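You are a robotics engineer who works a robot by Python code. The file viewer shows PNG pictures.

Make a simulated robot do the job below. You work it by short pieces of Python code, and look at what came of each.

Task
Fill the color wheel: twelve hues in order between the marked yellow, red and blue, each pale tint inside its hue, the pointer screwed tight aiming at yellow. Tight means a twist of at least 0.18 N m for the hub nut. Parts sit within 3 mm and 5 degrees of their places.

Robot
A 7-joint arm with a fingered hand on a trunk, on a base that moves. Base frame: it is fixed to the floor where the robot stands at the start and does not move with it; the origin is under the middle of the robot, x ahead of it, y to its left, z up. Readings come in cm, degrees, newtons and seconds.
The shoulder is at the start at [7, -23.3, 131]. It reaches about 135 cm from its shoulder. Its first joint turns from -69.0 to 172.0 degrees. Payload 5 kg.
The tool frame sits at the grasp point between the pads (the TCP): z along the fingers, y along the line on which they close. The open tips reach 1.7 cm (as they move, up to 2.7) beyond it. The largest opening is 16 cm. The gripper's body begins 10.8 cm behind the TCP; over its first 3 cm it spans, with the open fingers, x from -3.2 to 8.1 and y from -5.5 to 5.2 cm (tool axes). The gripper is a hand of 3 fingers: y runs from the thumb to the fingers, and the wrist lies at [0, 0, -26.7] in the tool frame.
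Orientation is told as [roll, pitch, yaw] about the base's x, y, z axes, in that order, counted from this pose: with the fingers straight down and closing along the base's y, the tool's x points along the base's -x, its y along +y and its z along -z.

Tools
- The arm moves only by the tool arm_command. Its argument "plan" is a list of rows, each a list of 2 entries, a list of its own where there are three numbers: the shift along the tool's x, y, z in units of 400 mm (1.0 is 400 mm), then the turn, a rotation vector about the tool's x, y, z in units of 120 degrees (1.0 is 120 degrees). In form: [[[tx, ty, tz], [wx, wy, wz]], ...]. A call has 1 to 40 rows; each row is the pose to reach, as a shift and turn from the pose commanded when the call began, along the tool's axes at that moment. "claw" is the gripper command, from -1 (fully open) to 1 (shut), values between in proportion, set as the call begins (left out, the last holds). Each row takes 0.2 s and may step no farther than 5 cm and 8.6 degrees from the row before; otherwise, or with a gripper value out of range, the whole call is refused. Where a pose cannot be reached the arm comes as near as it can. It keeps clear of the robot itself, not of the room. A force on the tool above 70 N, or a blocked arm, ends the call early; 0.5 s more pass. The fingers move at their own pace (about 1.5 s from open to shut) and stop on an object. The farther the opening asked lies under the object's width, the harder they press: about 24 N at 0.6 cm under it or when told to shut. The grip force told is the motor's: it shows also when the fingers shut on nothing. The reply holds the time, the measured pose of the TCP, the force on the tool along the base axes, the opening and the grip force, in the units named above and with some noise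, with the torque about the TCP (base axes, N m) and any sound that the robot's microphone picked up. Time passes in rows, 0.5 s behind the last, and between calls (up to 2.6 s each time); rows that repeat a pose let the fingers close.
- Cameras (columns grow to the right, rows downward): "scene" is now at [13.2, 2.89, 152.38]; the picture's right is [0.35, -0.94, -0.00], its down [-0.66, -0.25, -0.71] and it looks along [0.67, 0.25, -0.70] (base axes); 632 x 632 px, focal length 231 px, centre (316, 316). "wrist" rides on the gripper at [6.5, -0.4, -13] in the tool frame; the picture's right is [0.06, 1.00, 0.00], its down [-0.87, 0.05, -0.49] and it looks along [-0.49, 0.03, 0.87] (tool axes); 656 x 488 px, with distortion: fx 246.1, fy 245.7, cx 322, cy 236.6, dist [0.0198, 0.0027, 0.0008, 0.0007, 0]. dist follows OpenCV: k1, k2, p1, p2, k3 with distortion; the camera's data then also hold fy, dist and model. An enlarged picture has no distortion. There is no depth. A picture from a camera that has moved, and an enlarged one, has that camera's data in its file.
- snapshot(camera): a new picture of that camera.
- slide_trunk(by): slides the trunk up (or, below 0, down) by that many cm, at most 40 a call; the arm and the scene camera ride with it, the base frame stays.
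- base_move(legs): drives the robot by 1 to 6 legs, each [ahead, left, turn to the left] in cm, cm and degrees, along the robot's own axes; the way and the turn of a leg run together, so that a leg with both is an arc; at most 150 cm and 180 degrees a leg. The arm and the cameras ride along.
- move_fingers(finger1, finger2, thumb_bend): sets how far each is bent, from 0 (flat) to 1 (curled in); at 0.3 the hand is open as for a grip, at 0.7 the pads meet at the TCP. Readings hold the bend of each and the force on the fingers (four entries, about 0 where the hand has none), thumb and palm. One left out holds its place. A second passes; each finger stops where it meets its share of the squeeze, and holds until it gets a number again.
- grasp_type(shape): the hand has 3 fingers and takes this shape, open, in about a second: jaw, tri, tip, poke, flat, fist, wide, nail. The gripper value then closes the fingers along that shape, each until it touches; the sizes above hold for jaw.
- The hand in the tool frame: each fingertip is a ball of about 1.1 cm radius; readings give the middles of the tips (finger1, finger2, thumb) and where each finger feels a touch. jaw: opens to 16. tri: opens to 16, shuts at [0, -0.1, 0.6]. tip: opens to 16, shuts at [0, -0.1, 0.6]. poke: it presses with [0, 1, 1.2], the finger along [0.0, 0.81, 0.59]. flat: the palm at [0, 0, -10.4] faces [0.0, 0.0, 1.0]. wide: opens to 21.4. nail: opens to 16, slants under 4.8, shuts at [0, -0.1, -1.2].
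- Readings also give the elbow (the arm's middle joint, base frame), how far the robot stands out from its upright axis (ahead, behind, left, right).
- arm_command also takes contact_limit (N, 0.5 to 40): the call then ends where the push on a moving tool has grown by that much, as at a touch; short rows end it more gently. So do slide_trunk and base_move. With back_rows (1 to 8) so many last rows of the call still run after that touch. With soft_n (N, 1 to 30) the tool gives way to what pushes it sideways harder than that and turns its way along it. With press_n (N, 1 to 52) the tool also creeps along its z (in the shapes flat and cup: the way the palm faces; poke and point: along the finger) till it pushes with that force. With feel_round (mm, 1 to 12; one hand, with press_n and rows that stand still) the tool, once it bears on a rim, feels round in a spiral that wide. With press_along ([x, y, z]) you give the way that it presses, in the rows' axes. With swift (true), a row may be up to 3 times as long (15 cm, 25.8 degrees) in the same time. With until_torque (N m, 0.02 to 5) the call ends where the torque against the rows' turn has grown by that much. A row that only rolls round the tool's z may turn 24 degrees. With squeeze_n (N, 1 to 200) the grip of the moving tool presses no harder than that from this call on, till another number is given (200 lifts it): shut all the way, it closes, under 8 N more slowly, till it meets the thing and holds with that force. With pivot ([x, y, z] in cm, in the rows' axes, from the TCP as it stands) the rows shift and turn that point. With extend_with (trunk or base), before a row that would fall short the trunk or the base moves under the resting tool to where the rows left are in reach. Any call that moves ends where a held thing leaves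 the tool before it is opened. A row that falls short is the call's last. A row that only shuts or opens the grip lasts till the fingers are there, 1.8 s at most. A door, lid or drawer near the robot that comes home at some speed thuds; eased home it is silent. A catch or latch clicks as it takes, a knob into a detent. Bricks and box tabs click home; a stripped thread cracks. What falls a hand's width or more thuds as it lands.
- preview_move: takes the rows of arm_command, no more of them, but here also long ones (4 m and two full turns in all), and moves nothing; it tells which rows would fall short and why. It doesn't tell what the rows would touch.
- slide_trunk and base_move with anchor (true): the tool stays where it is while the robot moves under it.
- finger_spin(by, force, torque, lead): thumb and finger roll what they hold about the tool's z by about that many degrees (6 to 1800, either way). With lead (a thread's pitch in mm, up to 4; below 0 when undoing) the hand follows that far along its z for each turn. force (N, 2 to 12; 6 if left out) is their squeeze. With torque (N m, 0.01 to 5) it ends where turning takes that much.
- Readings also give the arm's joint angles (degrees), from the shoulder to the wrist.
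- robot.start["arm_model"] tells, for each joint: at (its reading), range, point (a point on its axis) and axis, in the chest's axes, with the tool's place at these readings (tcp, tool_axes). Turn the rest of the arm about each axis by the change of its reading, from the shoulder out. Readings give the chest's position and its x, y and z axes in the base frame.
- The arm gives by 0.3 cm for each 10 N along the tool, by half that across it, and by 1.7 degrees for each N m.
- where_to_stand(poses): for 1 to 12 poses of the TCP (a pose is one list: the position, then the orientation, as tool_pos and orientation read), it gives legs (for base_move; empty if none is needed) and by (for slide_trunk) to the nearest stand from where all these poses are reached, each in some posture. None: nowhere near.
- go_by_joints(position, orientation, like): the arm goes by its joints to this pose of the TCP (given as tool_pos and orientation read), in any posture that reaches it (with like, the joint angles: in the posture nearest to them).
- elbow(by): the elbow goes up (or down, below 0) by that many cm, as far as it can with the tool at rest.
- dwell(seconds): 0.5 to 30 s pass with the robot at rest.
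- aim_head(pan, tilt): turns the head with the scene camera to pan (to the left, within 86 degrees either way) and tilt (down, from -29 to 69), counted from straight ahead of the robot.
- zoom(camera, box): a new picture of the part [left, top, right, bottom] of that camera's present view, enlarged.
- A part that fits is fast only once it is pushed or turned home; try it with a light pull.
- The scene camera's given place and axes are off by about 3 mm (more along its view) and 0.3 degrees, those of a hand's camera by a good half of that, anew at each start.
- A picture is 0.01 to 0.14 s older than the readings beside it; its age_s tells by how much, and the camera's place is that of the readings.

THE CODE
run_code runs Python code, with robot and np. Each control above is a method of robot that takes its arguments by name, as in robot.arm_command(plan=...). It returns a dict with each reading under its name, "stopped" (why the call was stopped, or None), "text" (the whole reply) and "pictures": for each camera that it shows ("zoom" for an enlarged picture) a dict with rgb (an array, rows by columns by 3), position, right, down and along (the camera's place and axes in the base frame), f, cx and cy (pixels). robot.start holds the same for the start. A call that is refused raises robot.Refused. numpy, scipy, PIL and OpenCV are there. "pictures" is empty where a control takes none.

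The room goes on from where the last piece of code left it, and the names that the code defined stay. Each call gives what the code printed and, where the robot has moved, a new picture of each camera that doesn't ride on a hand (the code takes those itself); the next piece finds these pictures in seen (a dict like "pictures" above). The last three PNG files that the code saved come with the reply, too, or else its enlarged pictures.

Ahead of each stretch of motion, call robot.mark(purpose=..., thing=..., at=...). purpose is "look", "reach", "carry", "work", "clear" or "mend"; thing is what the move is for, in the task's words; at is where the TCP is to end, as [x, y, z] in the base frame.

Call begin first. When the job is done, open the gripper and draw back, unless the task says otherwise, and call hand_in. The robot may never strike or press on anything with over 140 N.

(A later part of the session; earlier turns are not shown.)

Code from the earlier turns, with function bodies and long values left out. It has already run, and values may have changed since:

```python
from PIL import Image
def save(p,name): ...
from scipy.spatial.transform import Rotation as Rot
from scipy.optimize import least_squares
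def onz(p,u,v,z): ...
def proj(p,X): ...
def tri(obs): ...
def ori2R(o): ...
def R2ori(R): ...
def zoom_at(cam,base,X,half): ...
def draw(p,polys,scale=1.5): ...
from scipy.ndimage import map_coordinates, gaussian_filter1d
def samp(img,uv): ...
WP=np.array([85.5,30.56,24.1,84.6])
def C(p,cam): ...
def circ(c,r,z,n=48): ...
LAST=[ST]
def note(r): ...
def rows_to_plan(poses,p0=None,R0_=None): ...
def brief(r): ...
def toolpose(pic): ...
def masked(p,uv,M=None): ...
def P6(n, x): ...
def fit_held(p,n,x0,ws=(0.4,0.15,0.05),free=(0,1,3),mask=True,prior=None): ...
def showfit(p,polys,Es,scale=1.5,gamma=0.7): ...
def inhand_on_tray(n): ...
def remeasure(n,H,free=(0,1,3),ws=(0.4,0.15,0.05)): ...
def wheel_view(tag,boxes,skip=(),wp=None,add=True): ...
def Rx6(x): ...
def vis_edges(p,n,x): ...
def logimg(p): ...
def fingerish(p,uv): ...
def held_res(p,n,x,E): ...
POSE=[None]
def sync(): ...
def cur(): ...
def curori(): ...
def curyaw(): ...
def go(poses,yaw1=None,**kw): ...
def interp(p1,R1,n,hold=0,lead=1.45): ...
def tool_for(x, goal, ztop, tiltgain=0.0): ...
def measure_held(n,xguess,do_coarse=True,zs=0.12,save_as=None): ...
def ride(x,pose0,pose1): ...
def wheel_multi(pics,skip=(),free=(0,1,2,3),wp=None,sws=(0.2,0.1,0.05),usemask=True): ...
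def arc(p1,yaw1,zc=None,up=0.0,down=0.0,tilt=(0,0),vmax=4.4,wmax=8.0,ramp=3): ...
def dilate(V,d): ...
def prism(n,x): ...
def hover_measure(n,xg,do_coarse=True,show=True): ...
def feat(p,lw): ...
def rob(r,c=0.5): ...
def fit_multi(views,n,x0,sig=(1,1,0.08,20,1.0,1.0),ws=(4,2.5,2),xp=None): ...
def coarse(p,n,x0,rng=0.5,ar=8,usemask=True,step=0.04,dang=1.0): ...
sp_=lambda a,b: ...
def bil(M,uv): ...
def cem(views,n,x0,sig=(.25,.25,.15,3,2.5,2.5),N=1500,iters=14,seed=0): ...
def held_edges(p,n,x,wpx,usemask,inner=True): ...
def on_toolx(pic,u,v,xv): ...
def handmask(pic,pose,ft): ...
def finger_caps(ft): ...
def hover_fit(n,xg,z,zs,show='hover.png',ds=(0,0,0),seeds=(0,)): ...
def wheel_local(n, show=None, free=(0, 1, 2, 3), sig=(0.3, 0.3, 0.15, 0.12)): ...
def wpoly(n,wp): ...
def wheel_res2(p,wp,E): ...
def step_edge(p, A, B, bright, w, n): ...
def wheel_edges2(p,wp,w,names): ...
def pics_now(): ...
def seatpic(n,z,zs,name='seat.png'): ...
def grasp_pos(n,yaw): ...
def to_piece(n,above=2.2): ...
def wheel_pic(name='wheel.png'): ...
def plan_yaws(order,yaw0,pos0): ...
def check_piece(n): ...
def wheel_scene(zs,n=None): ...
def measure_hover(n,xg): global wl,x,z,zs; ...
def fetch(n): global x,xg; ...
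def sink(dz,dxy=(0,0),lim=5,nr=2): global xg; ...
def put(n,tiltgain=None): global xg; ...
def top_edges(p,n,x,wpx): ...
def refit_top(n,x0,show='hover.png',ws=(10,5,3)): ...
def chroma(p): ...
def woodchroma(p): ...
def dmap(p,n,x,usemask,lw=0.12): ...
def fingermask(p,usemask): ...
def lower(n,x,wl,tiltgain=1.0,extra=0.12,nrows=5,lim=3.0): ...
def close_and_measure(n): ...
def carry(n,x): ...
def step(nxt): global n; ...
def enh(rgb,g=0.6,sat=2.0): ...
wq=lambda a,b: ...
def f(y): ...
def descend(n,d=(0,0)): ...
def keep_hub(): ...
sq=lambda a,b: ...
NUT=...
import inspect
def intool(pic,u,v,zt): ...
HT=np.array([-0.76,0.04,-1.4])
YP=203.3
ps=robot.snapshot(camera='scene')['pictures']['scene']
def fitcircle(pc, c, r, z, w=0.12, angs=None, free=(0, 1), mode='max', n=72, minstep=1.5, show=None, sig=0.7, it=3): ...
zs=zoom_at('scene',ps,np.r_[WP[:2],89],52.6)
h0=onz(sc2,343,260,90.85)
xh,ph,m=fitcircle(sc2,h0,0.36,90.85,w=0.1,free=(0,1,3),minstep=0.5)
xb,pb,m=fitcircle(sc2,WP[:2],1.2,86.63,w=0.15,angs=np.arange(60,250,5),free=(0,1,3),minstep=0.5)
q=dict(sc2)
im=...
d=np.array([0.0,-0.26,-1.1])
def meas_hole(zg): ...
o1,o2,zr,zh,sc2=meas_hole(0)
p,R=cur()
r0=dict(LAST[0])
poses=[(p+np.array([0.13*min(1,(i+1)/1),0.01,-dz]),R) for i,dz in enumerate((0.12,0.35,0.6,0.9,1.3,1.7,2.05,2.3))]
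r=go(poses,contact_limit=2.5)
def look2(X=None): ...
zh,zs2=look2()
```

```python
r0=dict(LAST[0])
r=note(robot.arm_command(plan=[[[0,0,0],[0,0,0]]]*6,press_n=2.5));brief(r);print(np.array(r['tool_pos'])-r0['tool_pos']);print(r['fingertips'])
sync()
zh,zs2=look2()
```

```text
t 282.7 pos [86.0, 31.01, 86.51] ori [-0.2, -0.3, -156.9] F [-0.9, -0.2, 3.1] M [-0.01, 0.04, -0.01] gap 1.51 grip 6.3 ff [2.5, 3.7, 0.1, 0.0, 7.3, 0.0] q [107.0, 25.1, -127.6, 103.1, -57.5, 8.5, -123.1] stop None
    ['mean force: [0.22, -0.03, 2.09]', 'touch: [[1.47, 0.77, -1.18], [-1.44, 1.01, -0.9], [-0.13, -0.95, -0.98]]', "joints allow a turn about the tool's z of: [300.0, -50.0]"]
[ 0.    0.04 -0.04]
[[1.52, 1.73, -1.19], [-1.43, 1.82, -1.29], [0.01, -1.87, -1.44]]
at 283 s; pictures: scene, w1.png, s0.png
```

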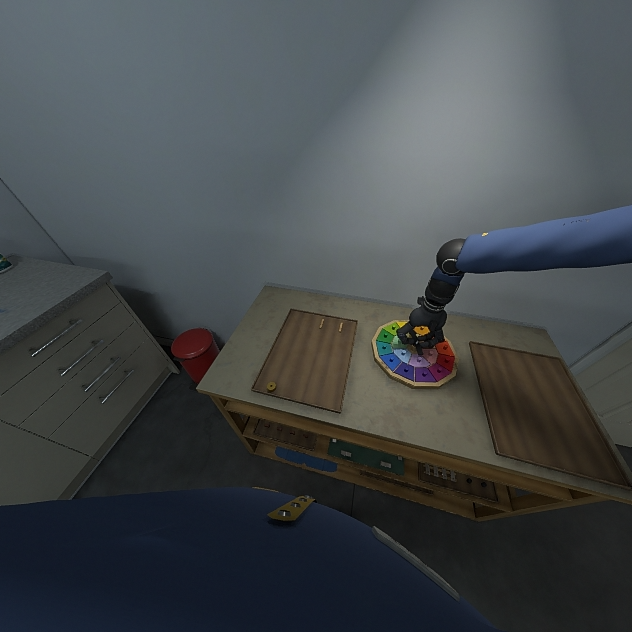

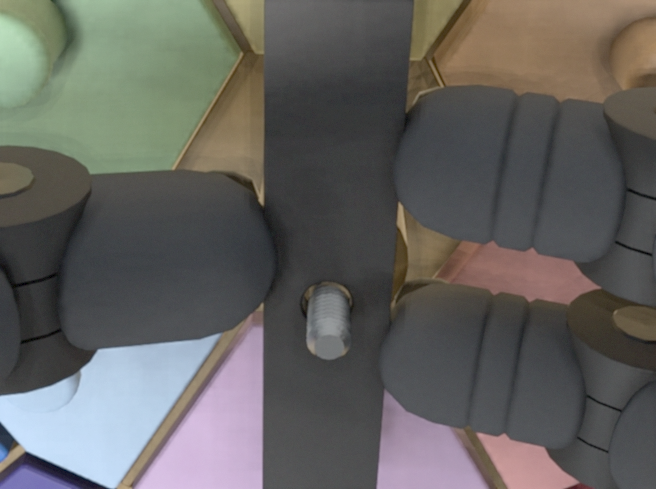

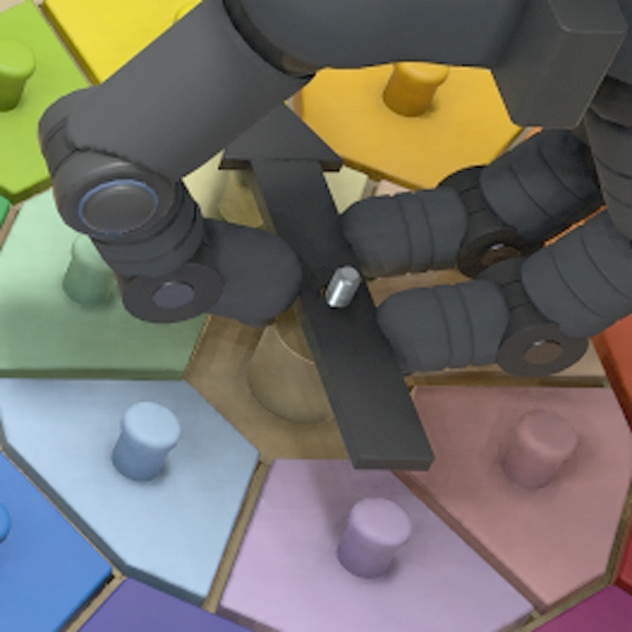

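```python
robot.mark(purpose='clear',thing='pointer',at=[86.0,31.0,86.55])
r=note(robot.arm_command(plan=[[[0,0,-0.06/40],[0,0,0]]]*3,claw=1-2.15/8));brief(r);print(r['fingertips'])
sync()
zh,zs2=look2();pw=sync();save(pw,'w0.png')
```

```text
t 283.9 pos [85.97, 31.11, 86.52] ori [-0.2, -0.3, -156.9] F [-0.1, 0.2, 0.2] M [-0.02, -0.02, 0.0] gap 2.08 grip 0.1 ff [0.0, 0.0, 0.1, 0.1, 0.0, 0.0] q [107.0, 25.1, -127.6, 103.1, -57.5, 8.5, -123.1] stop None
    ['mean force: [-0.06, -0.31, -0.09]', "joints allow a turn about the tool's z of: [300.0, -50.0]"]
[[1.51, 2.07, -1.24], [-1.51, 2.12, -1.24], [-0.02, -2.29, -1.42]]
at 284 s; pictures: scene, w1.png, s0.png, w0.png
```

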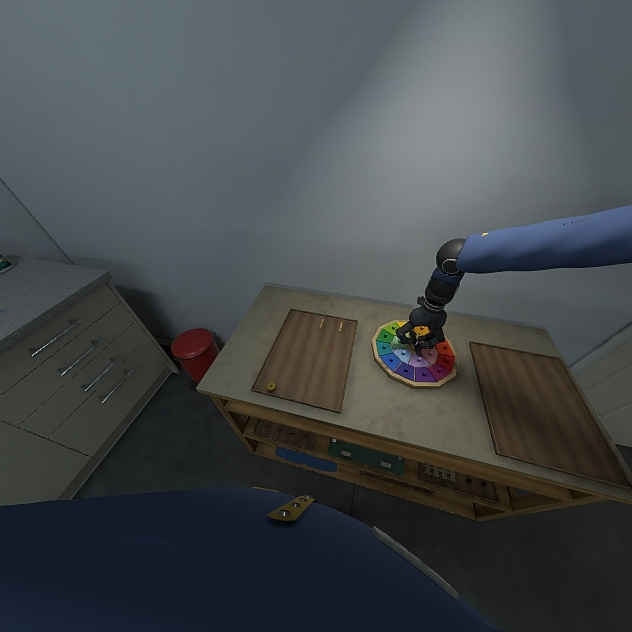

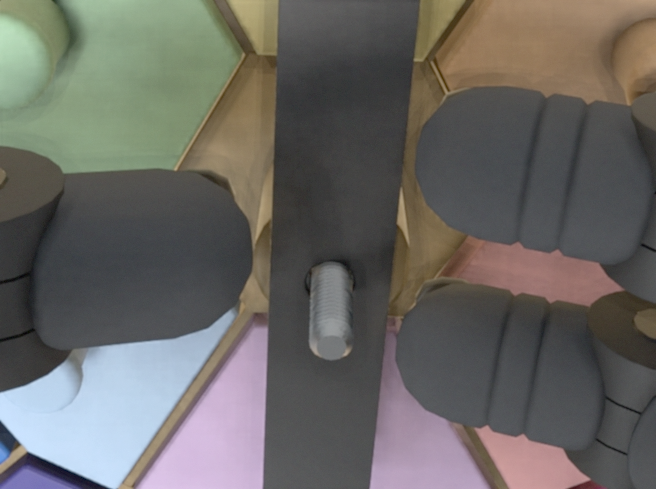

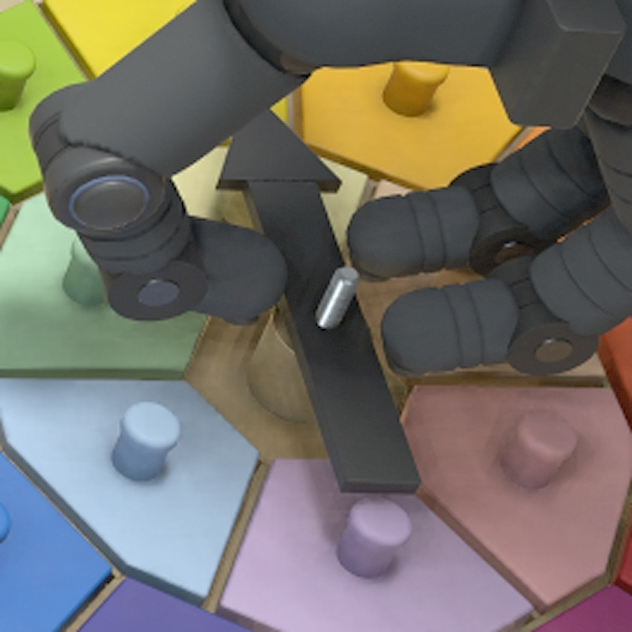

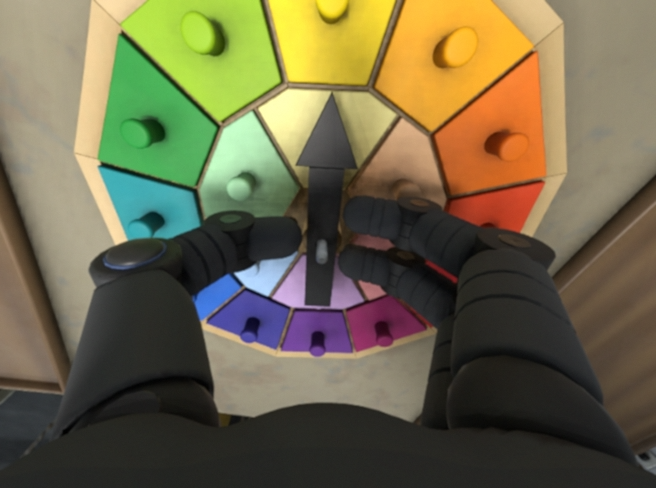

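```python
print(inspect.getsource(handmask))
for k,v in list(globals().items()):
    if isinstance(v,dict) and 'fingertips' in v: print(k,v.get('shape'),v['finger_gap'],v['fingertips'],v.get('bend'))
pc=C(pw,'wrist');w=wheel_local(None)
sc2=C(zs2,'scene');zc=C(zh,'wrist')
print('screw top',tri([(sc2,349,274),(zc,331.5,347)]))
for z in (87.1,87.2):
    a=onz(pc,332.5,91.5,z+w[3]-WP[3]);b=onz(pc,317.5,305,z+w[3]-WP[3]);print(a,b,np.degrees(np.arctan2(*(a-b)[1::-1])),np.linalg.norm(a-b))
r=robot.zoom(camera='wrist',box=[322-27,250-20,322+27,250+20]);z6=r['pictures']['zoom']
q=dict(z6);q['rgb']=np.clip(255*(z6['rgb']/255.*1.6)**0.8,0,255).astype(np.uint8);save(q,'w1.png')
ps=robot.snapshot(camera='scene')['pictures']['scene']
zn=zoom_at('scene',ps,np.array(NUT),18);q=dict(zn);q['rgb']=np.clip(255*(zn['rgb']/255.*1.5)**0.6,0,255).astype(np.uint8);save(q,'s0.png')
```

```text
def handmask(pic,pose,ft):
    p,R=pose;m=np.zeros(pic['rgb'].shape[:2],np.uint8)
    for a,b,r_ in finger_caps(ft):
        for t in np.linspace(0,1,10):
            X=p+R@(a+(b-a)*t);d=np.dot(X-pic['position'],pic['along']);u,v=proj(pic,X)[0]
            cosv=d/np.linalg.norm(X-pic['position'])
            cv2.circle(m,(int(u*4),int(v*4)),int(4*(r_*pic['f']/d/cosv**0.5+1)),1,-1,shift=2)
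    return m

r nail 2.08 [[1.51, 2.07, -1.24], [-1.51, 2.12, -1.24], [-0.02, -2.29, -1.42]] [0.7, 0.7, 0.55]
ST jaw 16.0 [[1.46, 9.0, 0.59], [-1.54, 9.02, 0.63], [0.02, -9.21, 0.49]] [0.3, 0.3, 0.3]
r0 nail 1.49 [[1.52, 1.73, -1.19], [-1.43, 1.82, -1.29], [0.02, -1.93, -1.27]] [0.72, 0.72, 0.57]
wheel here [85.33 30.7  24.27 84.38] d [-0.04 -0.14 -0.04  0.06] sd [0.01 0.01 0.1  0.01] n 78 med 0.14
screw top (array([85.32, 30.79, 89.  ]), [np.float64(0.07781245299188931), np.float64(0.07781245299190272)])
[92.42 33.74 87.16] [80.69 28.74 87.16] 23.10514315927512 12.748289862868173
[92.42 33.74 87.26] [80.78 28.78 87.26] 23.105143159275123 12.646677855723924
at 284 s; pictures: w1.png, s0.png
```

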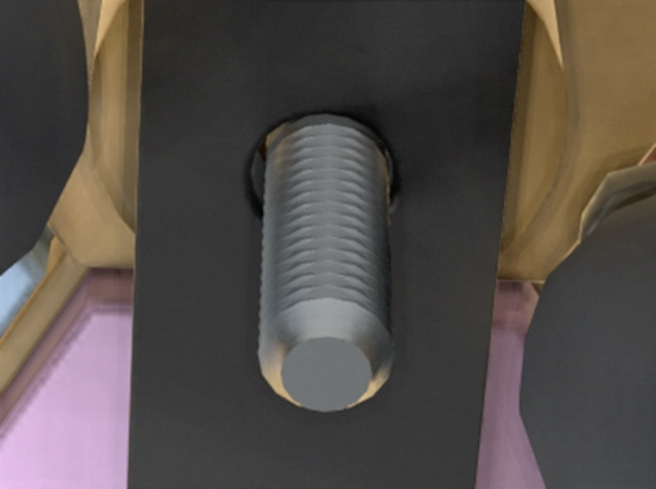

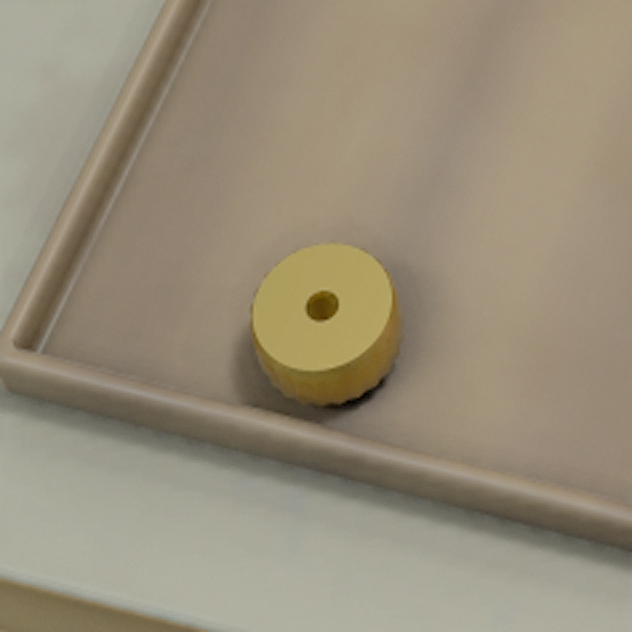

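```python
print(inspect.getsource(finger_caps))
for k,v in list(globals().items()):
    try:
        a=np.array(v,float)
        if a.shape==(3,3) and abs(a).max()>1.01 and abs(a).max()<12: print(k,a.round(2).tolist())
    except Exception: pass
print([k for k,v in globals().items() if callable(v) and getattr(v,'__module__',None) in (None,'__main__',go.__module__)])
sn=C(zn,'scene')
xn,pn,m=fitcircle(sn,NUT[:2],1.5,84.3,w=0.2,free=(0,1,3),minstep=0.3);print(xn,m)
for nm,(u,v,z) in dict(front1=(100,378,83.5),front2=(600,508,83.5),left1=(60,260,83.5),left2=(170,20,83.5),leftfoot=(95,260,82.64)).items(): print(nm,onz(sn,u,v,z))
```

```text
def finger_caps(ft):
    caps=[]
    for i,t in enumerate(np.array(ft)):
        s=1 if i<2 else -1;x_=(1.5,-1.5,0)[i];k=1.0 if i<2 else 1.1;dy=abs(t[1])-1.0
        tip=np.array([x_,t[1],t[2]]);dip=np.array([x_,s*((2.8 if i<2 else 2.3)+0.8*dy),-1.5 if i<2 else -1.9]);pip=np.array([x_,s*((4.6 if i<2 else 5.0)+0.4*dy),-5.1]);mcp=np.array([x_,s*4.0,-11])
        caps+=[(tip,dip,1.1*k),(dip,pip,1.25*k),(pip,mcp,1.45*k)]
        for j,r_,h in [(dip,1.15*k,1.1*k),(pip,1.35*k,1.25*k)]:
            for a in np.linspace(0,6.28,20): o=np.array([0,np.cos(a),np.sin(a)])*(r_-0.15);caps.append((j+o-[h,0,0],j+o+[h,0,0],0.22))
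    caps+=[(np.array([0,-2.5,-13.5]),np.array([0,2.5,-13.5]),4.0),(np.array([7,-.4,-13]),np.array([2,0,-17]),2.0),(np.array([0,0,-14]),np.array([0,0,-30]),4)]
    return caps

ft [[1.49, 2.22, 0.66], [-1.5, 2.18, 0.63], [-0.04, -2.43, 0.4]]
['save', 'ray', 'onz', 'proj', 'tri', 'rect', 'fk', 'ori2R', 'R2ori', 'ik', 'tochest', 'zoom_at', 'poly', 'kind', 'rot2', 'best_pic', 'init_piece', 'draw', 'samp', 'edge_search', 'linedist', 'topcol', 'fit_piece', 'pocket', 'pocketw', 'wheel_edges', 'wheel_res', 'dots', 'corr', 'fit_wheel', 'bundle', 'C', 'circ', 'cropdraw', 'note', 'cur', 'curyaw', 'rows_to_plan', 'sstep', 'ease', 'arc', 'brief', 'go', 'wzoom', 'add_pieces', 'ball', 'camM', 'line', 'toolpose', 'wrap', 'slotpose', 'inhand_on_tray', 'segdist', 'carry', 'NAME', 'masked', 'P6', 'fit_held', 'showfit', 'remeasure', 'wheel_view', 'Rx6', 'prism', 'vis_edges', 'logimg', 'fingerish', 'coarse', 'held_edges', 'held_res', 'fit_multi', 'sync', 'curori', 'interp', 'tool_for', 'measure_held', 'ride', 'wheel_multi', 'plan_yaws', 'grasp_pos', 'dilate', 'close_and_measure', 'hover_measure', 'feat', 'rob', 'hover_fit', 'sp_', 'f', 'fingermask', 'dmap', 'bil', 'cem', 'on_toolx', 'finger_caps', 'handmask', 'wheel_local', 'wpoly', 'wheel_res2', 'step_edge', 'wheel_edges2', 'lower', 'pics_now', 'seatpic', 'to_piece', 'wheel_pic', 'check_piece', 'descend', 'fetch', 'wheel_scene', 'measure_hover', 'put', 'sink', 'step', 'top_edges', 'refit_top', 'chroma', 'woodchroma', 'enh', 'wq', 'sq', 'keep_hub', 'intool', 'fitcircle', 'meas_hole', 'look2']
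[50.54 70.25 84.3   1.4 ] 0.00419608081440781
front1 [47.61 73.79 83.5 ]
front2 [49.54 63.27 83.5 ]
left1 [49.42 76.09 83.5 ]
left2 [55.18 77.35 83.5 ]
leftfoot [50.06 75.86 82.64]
at 284 s; pictures: none, as the robot has not moved
```

```python
sync();p,R=cur()
NUT=np.array([50.54,70.25,84.3]);YN=205.6
Rg=ori2R([0,0,YN]);tgt=NUT-Rg@np.array([0,0.12,0]);tgt[2]=89.3
robot.mark(purpose='clear',thing='pointer',at=[float(p[0]),float(p[1]),90.0])
pre=[(p+np.array([0,0,dz]),R) for dz in (0.6,1.7,3.1)]
keep=POSE[0];POSE[0]=pre[-1]
rest=arc(tgt,YN,zc=93,up=0,down=0,ramp=2);POSE[0]=keep
path=pre+rest
for pp,RR in path: print(pp,R2ori(RR))
pv=robot.preview_move(plan=rows_to_plan(path));print(pv['text'])
```

```text
[86.   31.11 87.16] [  -0.15   -0.05 -157.01]
[86.   31.11 88.26] [  -0.15   -0.05 -157.01]
[86.   31.11 89.66] [  -0.15   -0.05 -157.01]
[85.79 31.35 90.38] [  -0.15   -0.05 -157.  ]
[84.31 32.99 91.63] [  -0.14   -0.05 -156.89]
[81.92 35.63 92.48] [  -0.13   -0.04 -156.71]
[79.28 38.54 92.9 ] [  -0.12   -0.04 -156.52]
[76.48 41.63 93.  ] [  -0.11   -0.04 -156.31]
[73.64 44.77 93.  ] [  -0.1    -0.03 -156.1 ]
[70.8  47.91 93.  ] [  -0.09   -0.03 -155.89]
[67.96 51.05 93.  ] [  -0.07   -0.02 -155.69]
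[65.12 54.18 93.  ] [  -0.06   -0.02 -155.48]
[62.28 57.32 93.  ] [  -0.05   -0.02 -155.27]
[59.44 60.46 93.  ] [  -0.04   -0.01 -155.06]
[56.68 63.51 92.83] [  -0.03   -0.01 -154.86]
[54.11 66.36 92.29] [  -0.02   -0.01 -154.67]
[51.84 68.87 91.26] [  -0.01   -0.   -154.5 ]
[50.62 70.22 89.91] [  -0.     -0.   -154.41]
[50.49 70.36 89.3 ] [   0.     0.  -154.4]
every row is in reach
fingertips at the last pose, as now bent (base frame): [[52.4, 68.8, 90.2], [49.7, 67.5, 90.2], [49.1, 72.1, 90.4]]
at 284 s; pictures: scene
```

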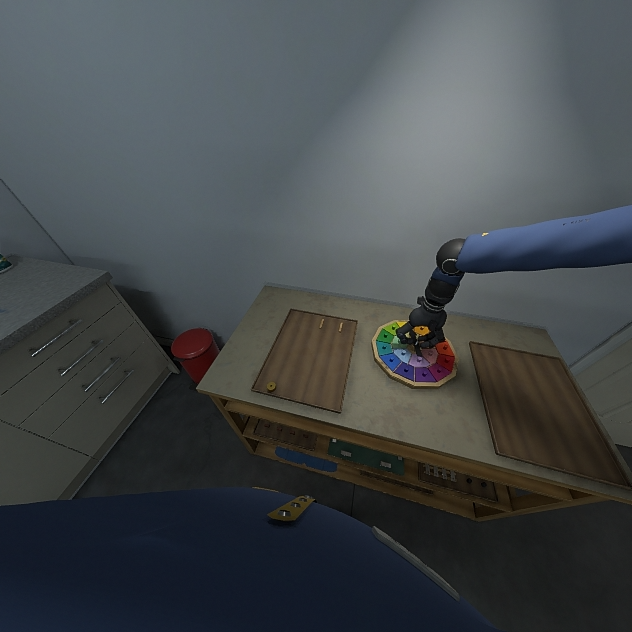

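```python
robot.mark(purpose='reach',thing='hub nut',at=[float(x) for x in tgt])
r=go(path,YN)
r=note(robot.grasp_type(shape='tip'));brief(r);print(r['fingertips'])
pw=sync();save(pw,'w0.png')
zn=zoom_at('wrist',pw,NUT,80);q=dict(zn);q['rgb']=np.clip(255*(zn['rgb']/255.*1.1)**0.7,0,255).astype(np.uint8);save(q,'w1.png')
ps=robot.snapshot(camera='scene')['pictures']['scene']
zs2=zoom_at('scene',ps,np.r_[WP[:2],86],30);save(zs2,'s0.png')
```

```text
t 288.7 pos [50.23, 70.13, 89.18] ori [0.1, 0.0, -154.0] F [0.6, 0.4, -0.7] M [-0.02, 0.01, 0.01] gap 2.07 grip 0.0 ff [0.0, 0.0, 0.0, 0.0, 0.0, 0.0] q [104.3, -15.2, -109.4, 110.9, -63.9, 4.7, -76.4] stop None
    ["joints allow a turn about the tool's z of: [250.0, -100.0]"]
    err [-0.2  -0.11 -0.18] [ 0.   -0.12  0.38] cam-read [ 0.06  0.12 -0.06]
t 289.6 pos [50.31, 70.05, 89.09] ori [0.1, 0.0, -154.0] F [-0.4, -0.4, -0.6] M [0.01, 0.0, -0.02] gap 15.83 grip 0.1 ff [0.0, 0.1, 0.0, 0.0, 0.0, 0.0] q [104.2, -15.2, -109.4, 110.9, -63.9, 4.6, -76.4] stop None
[[1.51, 8.83, 0.72], [-1.58, 8.88, 0.65], [0.05, -9.05, 0.43]]
at 290 s; pictures: scene, w0.png, w1.png, s0.png
```

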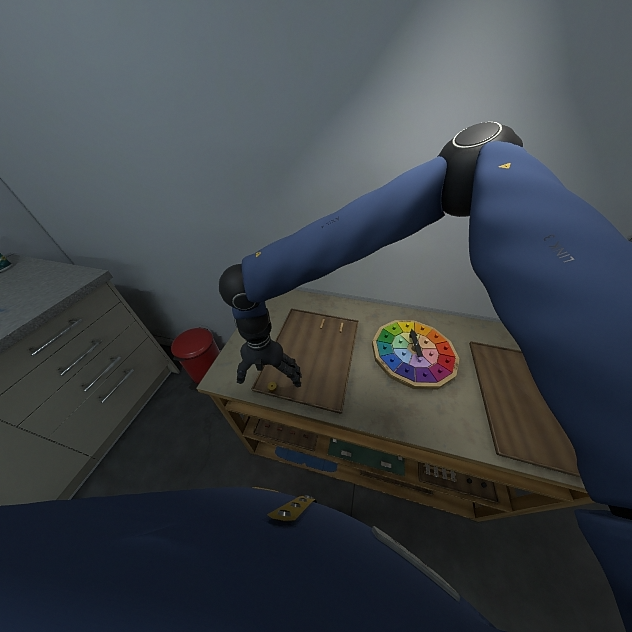

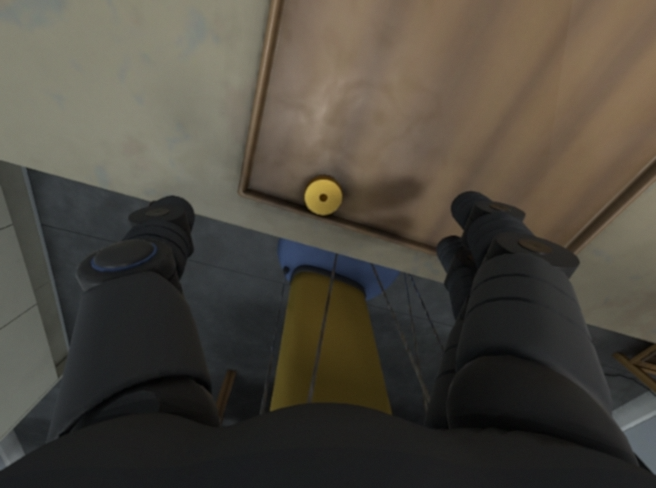

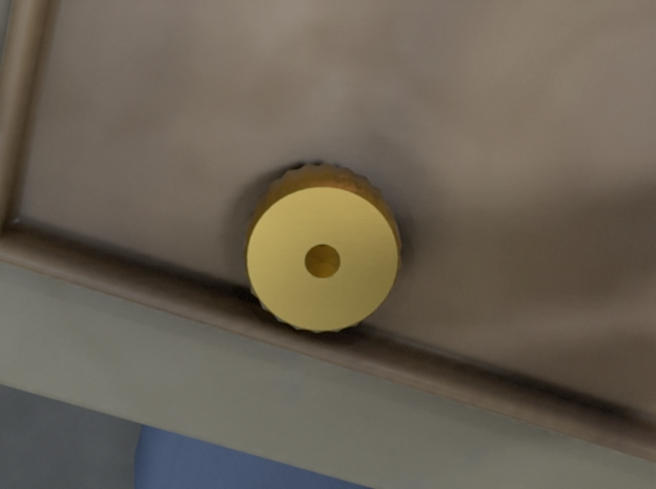

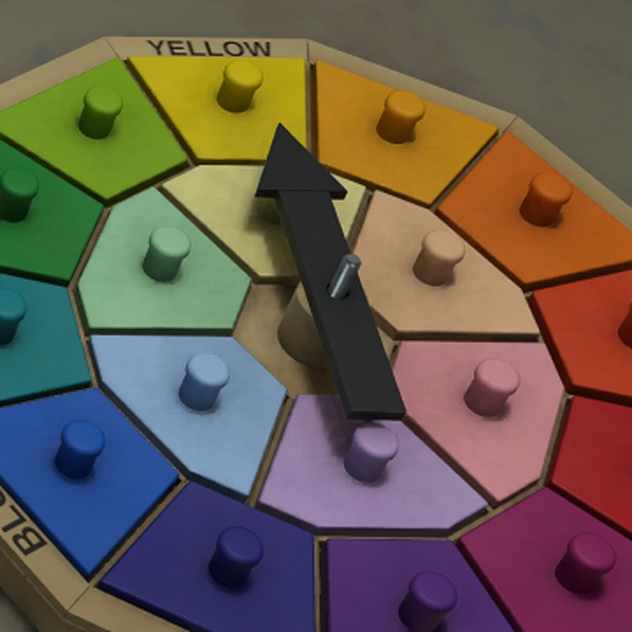

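```python
zc=C(zn,'wrist');p,R=cur()
c0=onz(zc,322.5,260,84.3)
xn,pn,m=fitcircle(zc,c0,1.4,84.3,w=0.08,free=(0,1,3),minstep=0.5);print(xn,m,R.T@(xn[:3]-p))
xh,pn,m=fitcircle(zc,c0,.33,84.3,w=0.08,free=(0,1,3),minstep=0.5);print(xh,m)
print('tri',tri([(zc,*proj(zc,xh[:3])[0]),(sn,321.5,305.5)]))
nrm=np.array([np.cos(np.radians(10.4)),np.sin(np.radians(10.4)),0])
for nm,(u,v,z) in dict(foot=(130,247,82.64),foot2=(500,366,82.64),top=(130,273,83.45),outer=(130,292,83.3),top2=(500,392,83.45),nutbot=(320,163,82.64)).items():
    X=onz(zc,u,v,z);print(nm,X,(X-xn[:3])@nrm,np.linalg.norm((X-xn[:3])[:2]))
```

```text
[50.38 70.19 84.3   1.41] 0.003695345278168727 [0.02 0.17 4.84]
[50.39 70.19 84.3   0.34] 0.0016137573212609002
tri (array([50.46, 70.21, 84.5 ]), [np.float64(0.017199097711324236), np.float64(0.0171990977113555)])
foot [48.2  73.43 82.64] -1.5576189420449569 3.9076370685142297
foot2 [49.68 65.35 82.64] -1.561662228054269 4.8905335833446655
top [48.04 73.22 83.45] -1.7595786297494156 3.8297055415322485
outer [47.6  73.04 83.3 ] -2.2171117503378226 3.985598344603091
top2 [49.44 65.34 83.45] -1.7980454370195749 4.937447410256006
nutbot [51.59 70.92 82.64] 1.3225449541053664 1.413493014870829
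at 290 s; pictures: none, as the robot has not moved
```

```python
sync();p,R=cur()
tgt=p+R@np.array([0.24,0.02,0]);tgt[2]=p[2]-(89.14-84.52) if False else 84.52
Rg=ori2R([0,0,207.0])
robot.mark(purpose='reach',thing='hub nut',at=[float(x) for x in tgt])
fr=[0.03,0.09,0.17,0.26,0.36,0.46,0.56,0.66,0.76,0.85,0.93,0.98,1.0]
w_=Rot.from_matrix(Rg@R.T).as_rotvec()
poses=[(np.r_[p[:2]+(tgt-p)[:2]*min(1,f_*2.5),p[2]+(tgt[2]-p[2])*f_],Rot.from_rotvec(w_*min(1,f_*2.5)).as_matrix()@R) for f_ in fr]
r=go(poses,207.0,claw=1-3.6/8,squeeze_n=10,contact_limit=3);print(r['fingertips'])
def nutpic():
    r=robot.zoom(camera='wrist',box=[321-100,235-74,321+100,235+74]);zh=r['pictures']['zoom']
    q=dict(zh);q['rgb']=np.clip(255*(zh['rgb']/255.*1.1)**0.65,0,255).astype(np.uint8);save(q,'w1.png');return zh
zn=nutpic()
ps=robot.snapshot(camera='scene')['pictures']['scene']
z_=zoom_at('scene',ps,NUT,25);q=dict(z_);q['rgb']=np.clip(255*(z_['rgb']/255.*1.5)**0.6,0,255).astype(np.uint8);save(q,'s0.png')
```

```text
t 292.7 pos [50.41, 70.03, 84.54] ori [0.0, -0.1, -153.3] F [0.5, 0.1, -0.5] M [-0.02, 0.01, 0.03] gap 3.6 grip 0.1 ff [0.1, 0.1, 0.0, 0.0, 0.1, 0.1] q [100.9, -16.1, -113.1, 109.1, -62.2, 1.6, -78.8] stop None
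    ["joints allow a turn about the tool's z of: [250.0, -100.0]"]
    err [-0.11 -0.35  0.  ] [0.01 0.01 0.01] cam-read [-0.01  0.05 -0.02]
[[1.53, 2.87, 0.57], [-1.52, 2.79, 0.57], [-0.07, -3.07, 0.54]]
at 293 s; pictures: scene, w1.png, s0.png
```

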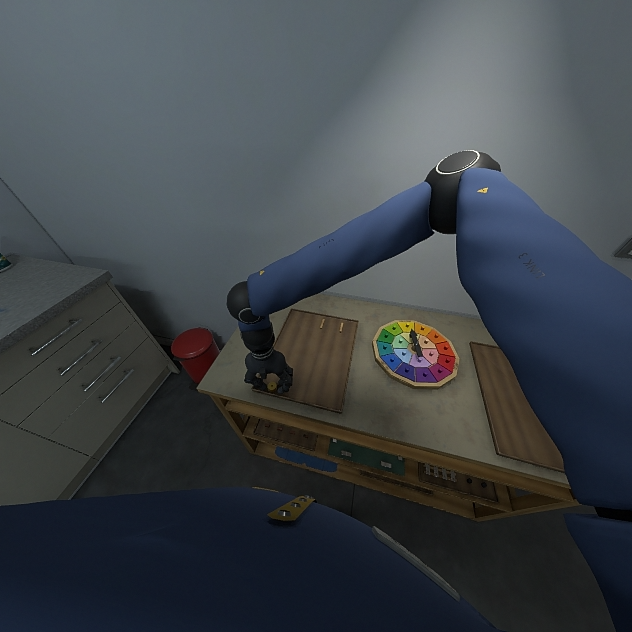

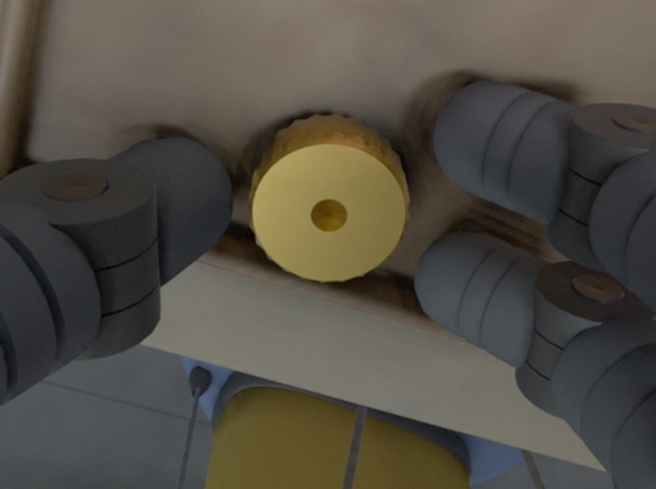

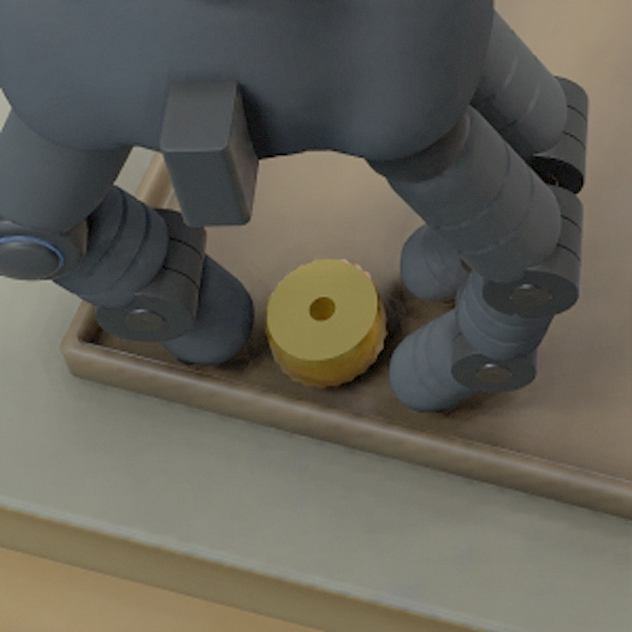

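```python
zc=C(zn,'wrist');p,R=toolpose(zn)
c0=onz(zc,329,213,84.35)
xn,pn,m=fitcircle(zc,c0,1.4,84.35,w=0.08,free=(0,1,3),minstep=0.5);print(xn,m,R.T@(xn[:3]-p),p)
xn,pn,m=fitcircle(zc,c0,1.4,84.35,w=0.08,free=(0,1,2),minstep=0.5);print(xn,m,R.T@(xn[:3]-p))
s2=C(z_,'scene')
print('tri',tri([(zc,329,215),(s2,322,308.5)]))
for zz in (82.5,82.64,82.8):
    X=onz(zc,328,114,zz);print(zz,np.linalg.norm((X-xn[:3])[:2]))
X=onz(zc,249,200,83.6);print(np.linalg.norm((X-xn[:3])[:2]))
```

```text
[50.33 70.02 84.35  1.41] 0.002103401847025288 [-0.09  0.02  0.17] [50.4  70.08 84.52]
[50.38 70.04 84.44  1.4 ] 0.0021006068171683934 [-0.04  0.02  0.08]
tri (array([50.44, 70.12, 84.61]), [np.float64(0.03355362384881362), np.float64(0.033553623848834424)])
82.5 1.2545354940551783
82.64 1.3049222496019215
82.8 1.3625079405052283
1.5394270125398126
at 293 s; pictures: none, as the robot has not moved
```

```python
r=note(robot.arm_command(plan=[[[0,0,0],[0,0,0]]],claw=1,squeeze_n=8));brief(r);print(r['fingertips'])
sync();zn=nutpic()
```

```text
t 293.4 pos [50.42, 70.03, 84.51] ori [0.0, -0.1, -153.3] F [-0.3, 0.1, 1.3] M [0.06, -0.05, 0.01] gap 2.15 grip 0.6 ff [1.0, 0.7, 0.0, 0.1, 2.1, 0.1] q [100.9, -16.1, -113.1, 109.1, -62.2, 1.6, -78.8] stop None
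    ['mean force: [-0.21, 0.4, 0.13]', 'touch: [[1.18, 1.48, 1.1], [-0.82, 1.51, 0.68], [0.13, -1.81, 1.01]]', "joints allow a turn about the tool's z of: [250.0, -100.0]"]
[[1.53, 2.1, 0.7], [-1.41, 2.1, 0.63], [-0.01, -2.28, 0.51]]
at 293 s; pictures: scene, w1.png
```

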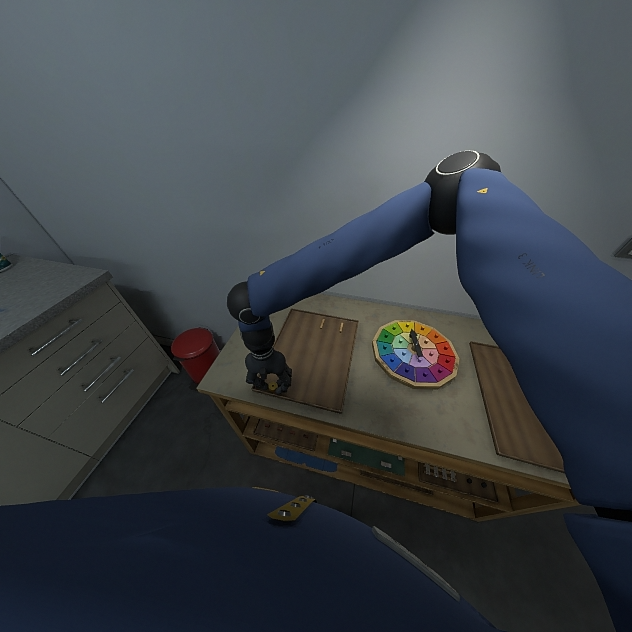

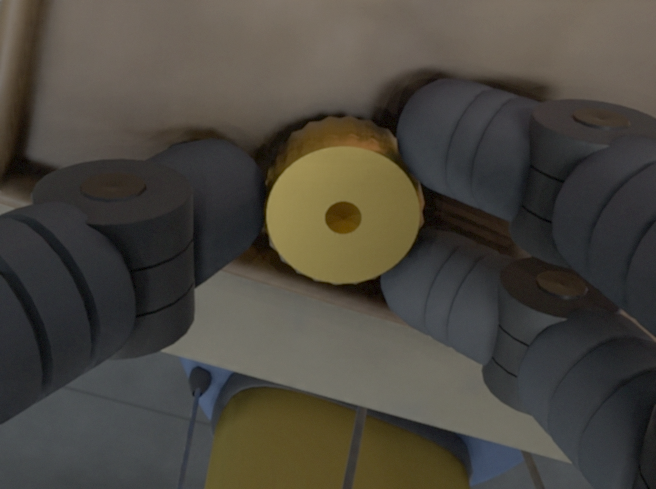

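```python
robot.mark(purpose='carry',thing='hub nut',at=[85.3,30.95,91.8])
sync();p,R=cur()
r=go([(p+np.array([0,0,dz]),R) for dz in (0.05,0.4,1.1,2.0,3.0)]);print(r['fingertips'])
zn=nutpic()
def nut_in_hand(zn,guess=np.array([0,0.25,0.08])):
    zc=C(zn,'wrist');p,R=toolpose(zn);g=p+R@guess
    xn,pn,m=fitcircle(zc,g,1.4,g[2],w=0.2,free=(0,1,2),minstep=0.8,it=4)
    xh,ph,mh=fitcircle(zc,xn,.335,xn[2],w=0.08,free=(0,1,3),minstep=0.5)
    t=R.T@(xn[:3]-p);print('nut top in tool',t,round(m,4),'hole',R.T@(xh[:3]-p),xh[3])
    return t,xn,pn
nt,xn,pn=nut_in_hand(zn)
```

```text
t 294.9 pos [50.31, 70.07, 87.44] ori [0.0, -0.1, -153.3] F [0.4, -0.1, -2.0] M [0.03, 0.01, -0.02] gap 1.91 grip 8.2 ff [4.1, 3.5, 0.0, 0.0, 7.1, 0.0] q [103.2, -15.6, -111.0, 110.2, -62.8, 3.7, -78.0] stop None
    ['touch: [[0.95, 1.39, 0.57], [-0.84, 1.34, 0.52], [0.1, -1.2, 0.54]]', "joints allow a turn about the tool's z of: [250.0, -100.0]"]
    err [0.04 0.05 0.07] [-0.13  0.01  0.03] cam-read [0.14 0.06 0.13]
[[1.48, 2.05, 0.71], [-1.46, 1.98, 0.61], [0.07, -2.2, 0.53]]
nut top in tool [-0.04  0.33  0.06] 0.0045 hole [-0.04  0.33  0.06] 0.3331131869064556
at 295 s; pictures: scene, w1.png
```

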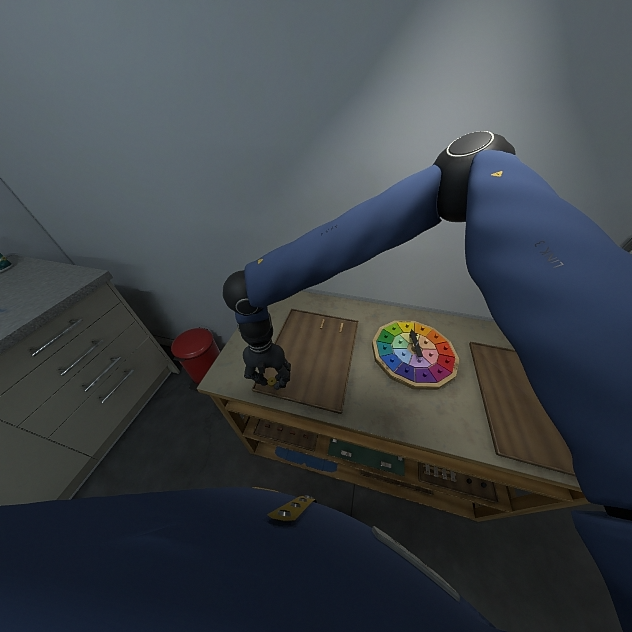

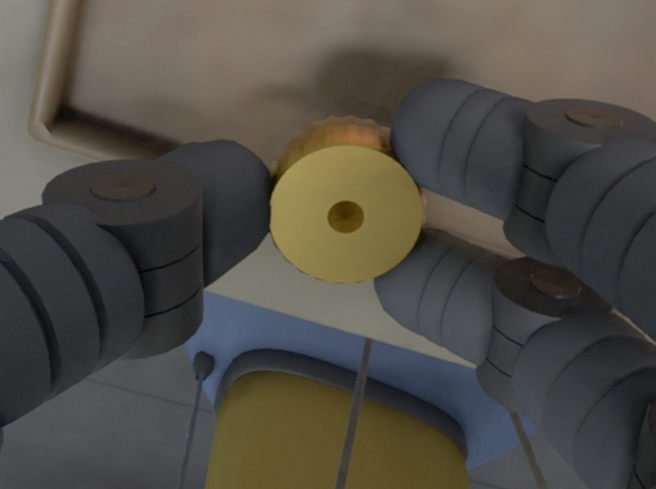

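```python
YS=204.3;Rg=ori2R([0,0,YS]);tgt=np.r_[WP[:2],0]-Rg@nt;tgt[2]=92.0
robot.mark(purpose='carry',thing='hub nut',at=[float(x) for x in tgt])
sync();path=arc(tgt,YS,zc=94.5,up=0,down=1)
r=go(path,YS);print(r['fingertips'])
def meas_nut():
    zn=nutpic();nt,xn,pn=nut_in_hand(zn,np.array([-0.04,0.33,0.06]))
    pw=sync();p,R=cur();w=wheel_local(None);top=p+R@nt
    zrel=top[2]-w[3]+WP[3];o1=top[:2]-w[:2]
    print('wrist: nut offset',o1,'top z',zrel)
    ps=robot.snapshot(camera='scene')['pictures']['scene']
    zs=zoom_at('scene',ps,np.r_[WP[:2],88],52.6);ws=wheel_scene(zs)
    zs2=zoom_at('scene',ps,np.r_[WP[:2],zrel-1.5],20);sc2=C(zs2,'scene')
    xh,ph,m=fitcircle(sc2,ws[:2]+o1,1.4,zrel,w=0.2,free=(0,1),minstep=0.5)
    print('scene: nut',xh,m,'offset',xh[:2]-ws[:2])
    q=dict(sc2);q['rgb']=np.clip(255*(sc2['rgb']/255.*1.2)**0.6,0,255).astype(np.uint8)
    im=draw(q,[circ(xh,xh[3],xh[2]),circ(xh,1.5,xh[2]-1.8),circ(ws,.3,87.2),circ(ws,.2,89.0)],1.5)
    Image.fromarray(im).save('s0.png')
    return o1,xh[:2]-ws[:2],zrel,sc2
o1,o2,zr,sc2=meas_nut()
```

```text
t 299.6 pos [85.32, 31.26, 92.0] ori [-0.1, 0.1, -155.9] F [-1.0, 0.1, 0.3] M [0.0, 0.0, 0.01] gap 1.91 grip 8.0 ff [4.3, 3.6, 0.1, 0.0, 7.1, 0.0] q [110.8, 26.3, -125.7, 105.8, -60.1, 10.8, -122.9] stop None
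    ['touch: [[0.92, 1.38, 0.65], [-0.91, 1.4, 0.58], [0.18, -1.21, 0.46]]', "joints allow a turn about the tool's z of: [300.0, -50.0]"]
    err [ 0.21  0.02 -0.  ] [ 0.01 -0.2  -0.17] cam-read [ 0.16 -0.08 -0.  ]
[[1.48, 2.05, 0.71], [-1.46, 1.98, 0.61], [0.07, -2.2, 0.53]]
nut top in tool [-0.02  0.33  0.03] 0.0094 hole [-0.01  0.33  0.03] 0.3360128307760833
wheel here [85.39 30.6  24.32 84.32] d [ 0.03 -0.24  0.   -0.01] sd [0.01 0.01 0.1  0.01] n 101 med 0.13
wrist: nut offset [0.2  0.27] top z 91.97390255965125
wheel in scene [85.37 30.85 24.36 84.33] 134 0.07
scene: nut [85.53 31.07 91.97  1.4 ] 0.01096780309596801 offset [0.16 0.23]
at 300 s; pictures: scene, w1.png, s0.png
```

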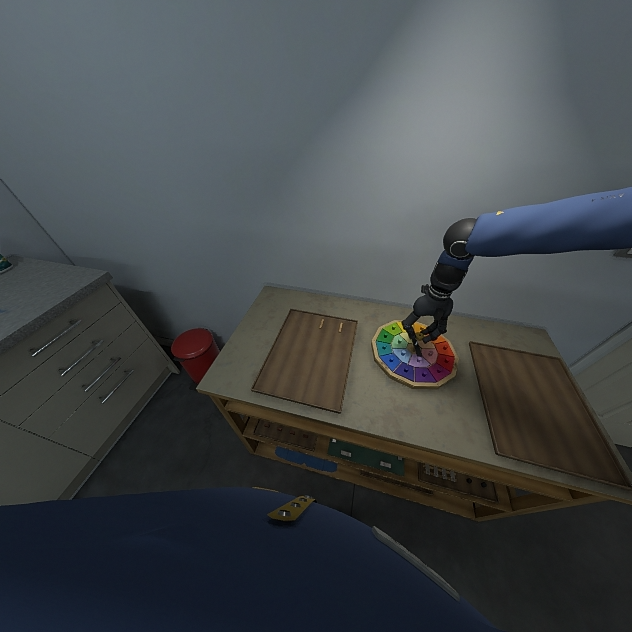

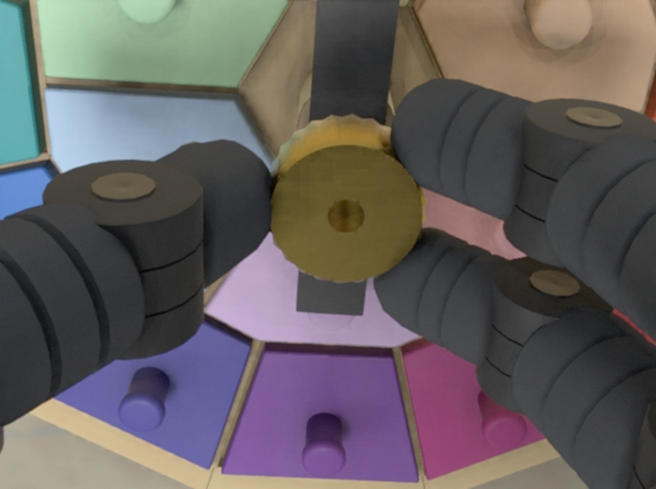

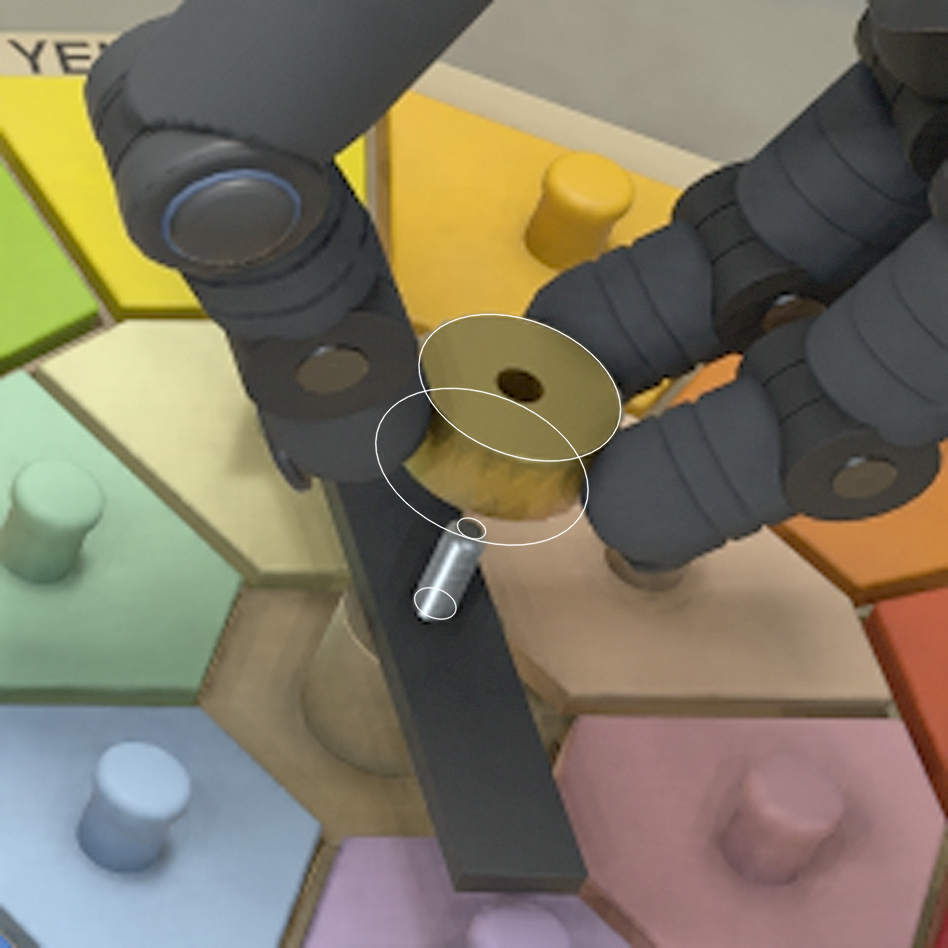

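```python
sync();p,R=cur();r0=dict(LAST[0])
robot.mark(purpose='carry',thing='hub nut',at=[85.2,31.0,90.5])
r=go(interp(p+np.array([-0.13,-0.24,-0.9]),R,3));print(np.array(r['tool_pos'])-r0['tool_pos'])
o1,o2,zr,sc2=meas_nut()
```

```text
t 300.7 pos [85.1, 30.89, 91.05] ori [-0.1, 0.1, -155.9] F [-0.1, 1.0, -1.2] M [0.03, 0.03, 0.0] gap 1.91 grip 7.7 ff [4.3, 3.4, 0.0, 0.1, 7.1, 0.0] q [110.1, 26.5, -126.0, 106.0, -59.7, 9.9, -123.0] stop None
    ['touch: [[0.83, 1.39, 0.57], [-0.96, 1.43, 0.59], [0.1, -1.19, 0.52]]', "joints allow a turn about the tool's z of: [300.0, -50.0]"]
    err [-0.15 -0.01 -0.  ] [0.13 0.06 0.1 ] cam-read [0.1  0.04 0.05]
[-0.22 -0.37 -0.95]
nut top in tool [-0.02  0.33  0.03] 0.0094 hole [-0.01  0.33  0.03] 0.3312789783558185
wheel here [85.33 30.71 24.38 84.4 ] d [-0.03 -0.13  0.07  0.07] sd [0.01 0.01 0.1  0.01] n 94 med 0.08
wrist: nut offset [-0.01 -0.09] top z 90.99768601326
wheel in scene [85.37 30.84 24.36 84.33] 134 0.06
scene: nut [85.29 30.75 91.    1.4 ] 0.012447571536992719 offset [-0.08 -0.09]
at 301 s; pictures: scene, w1.png, s0.png
```

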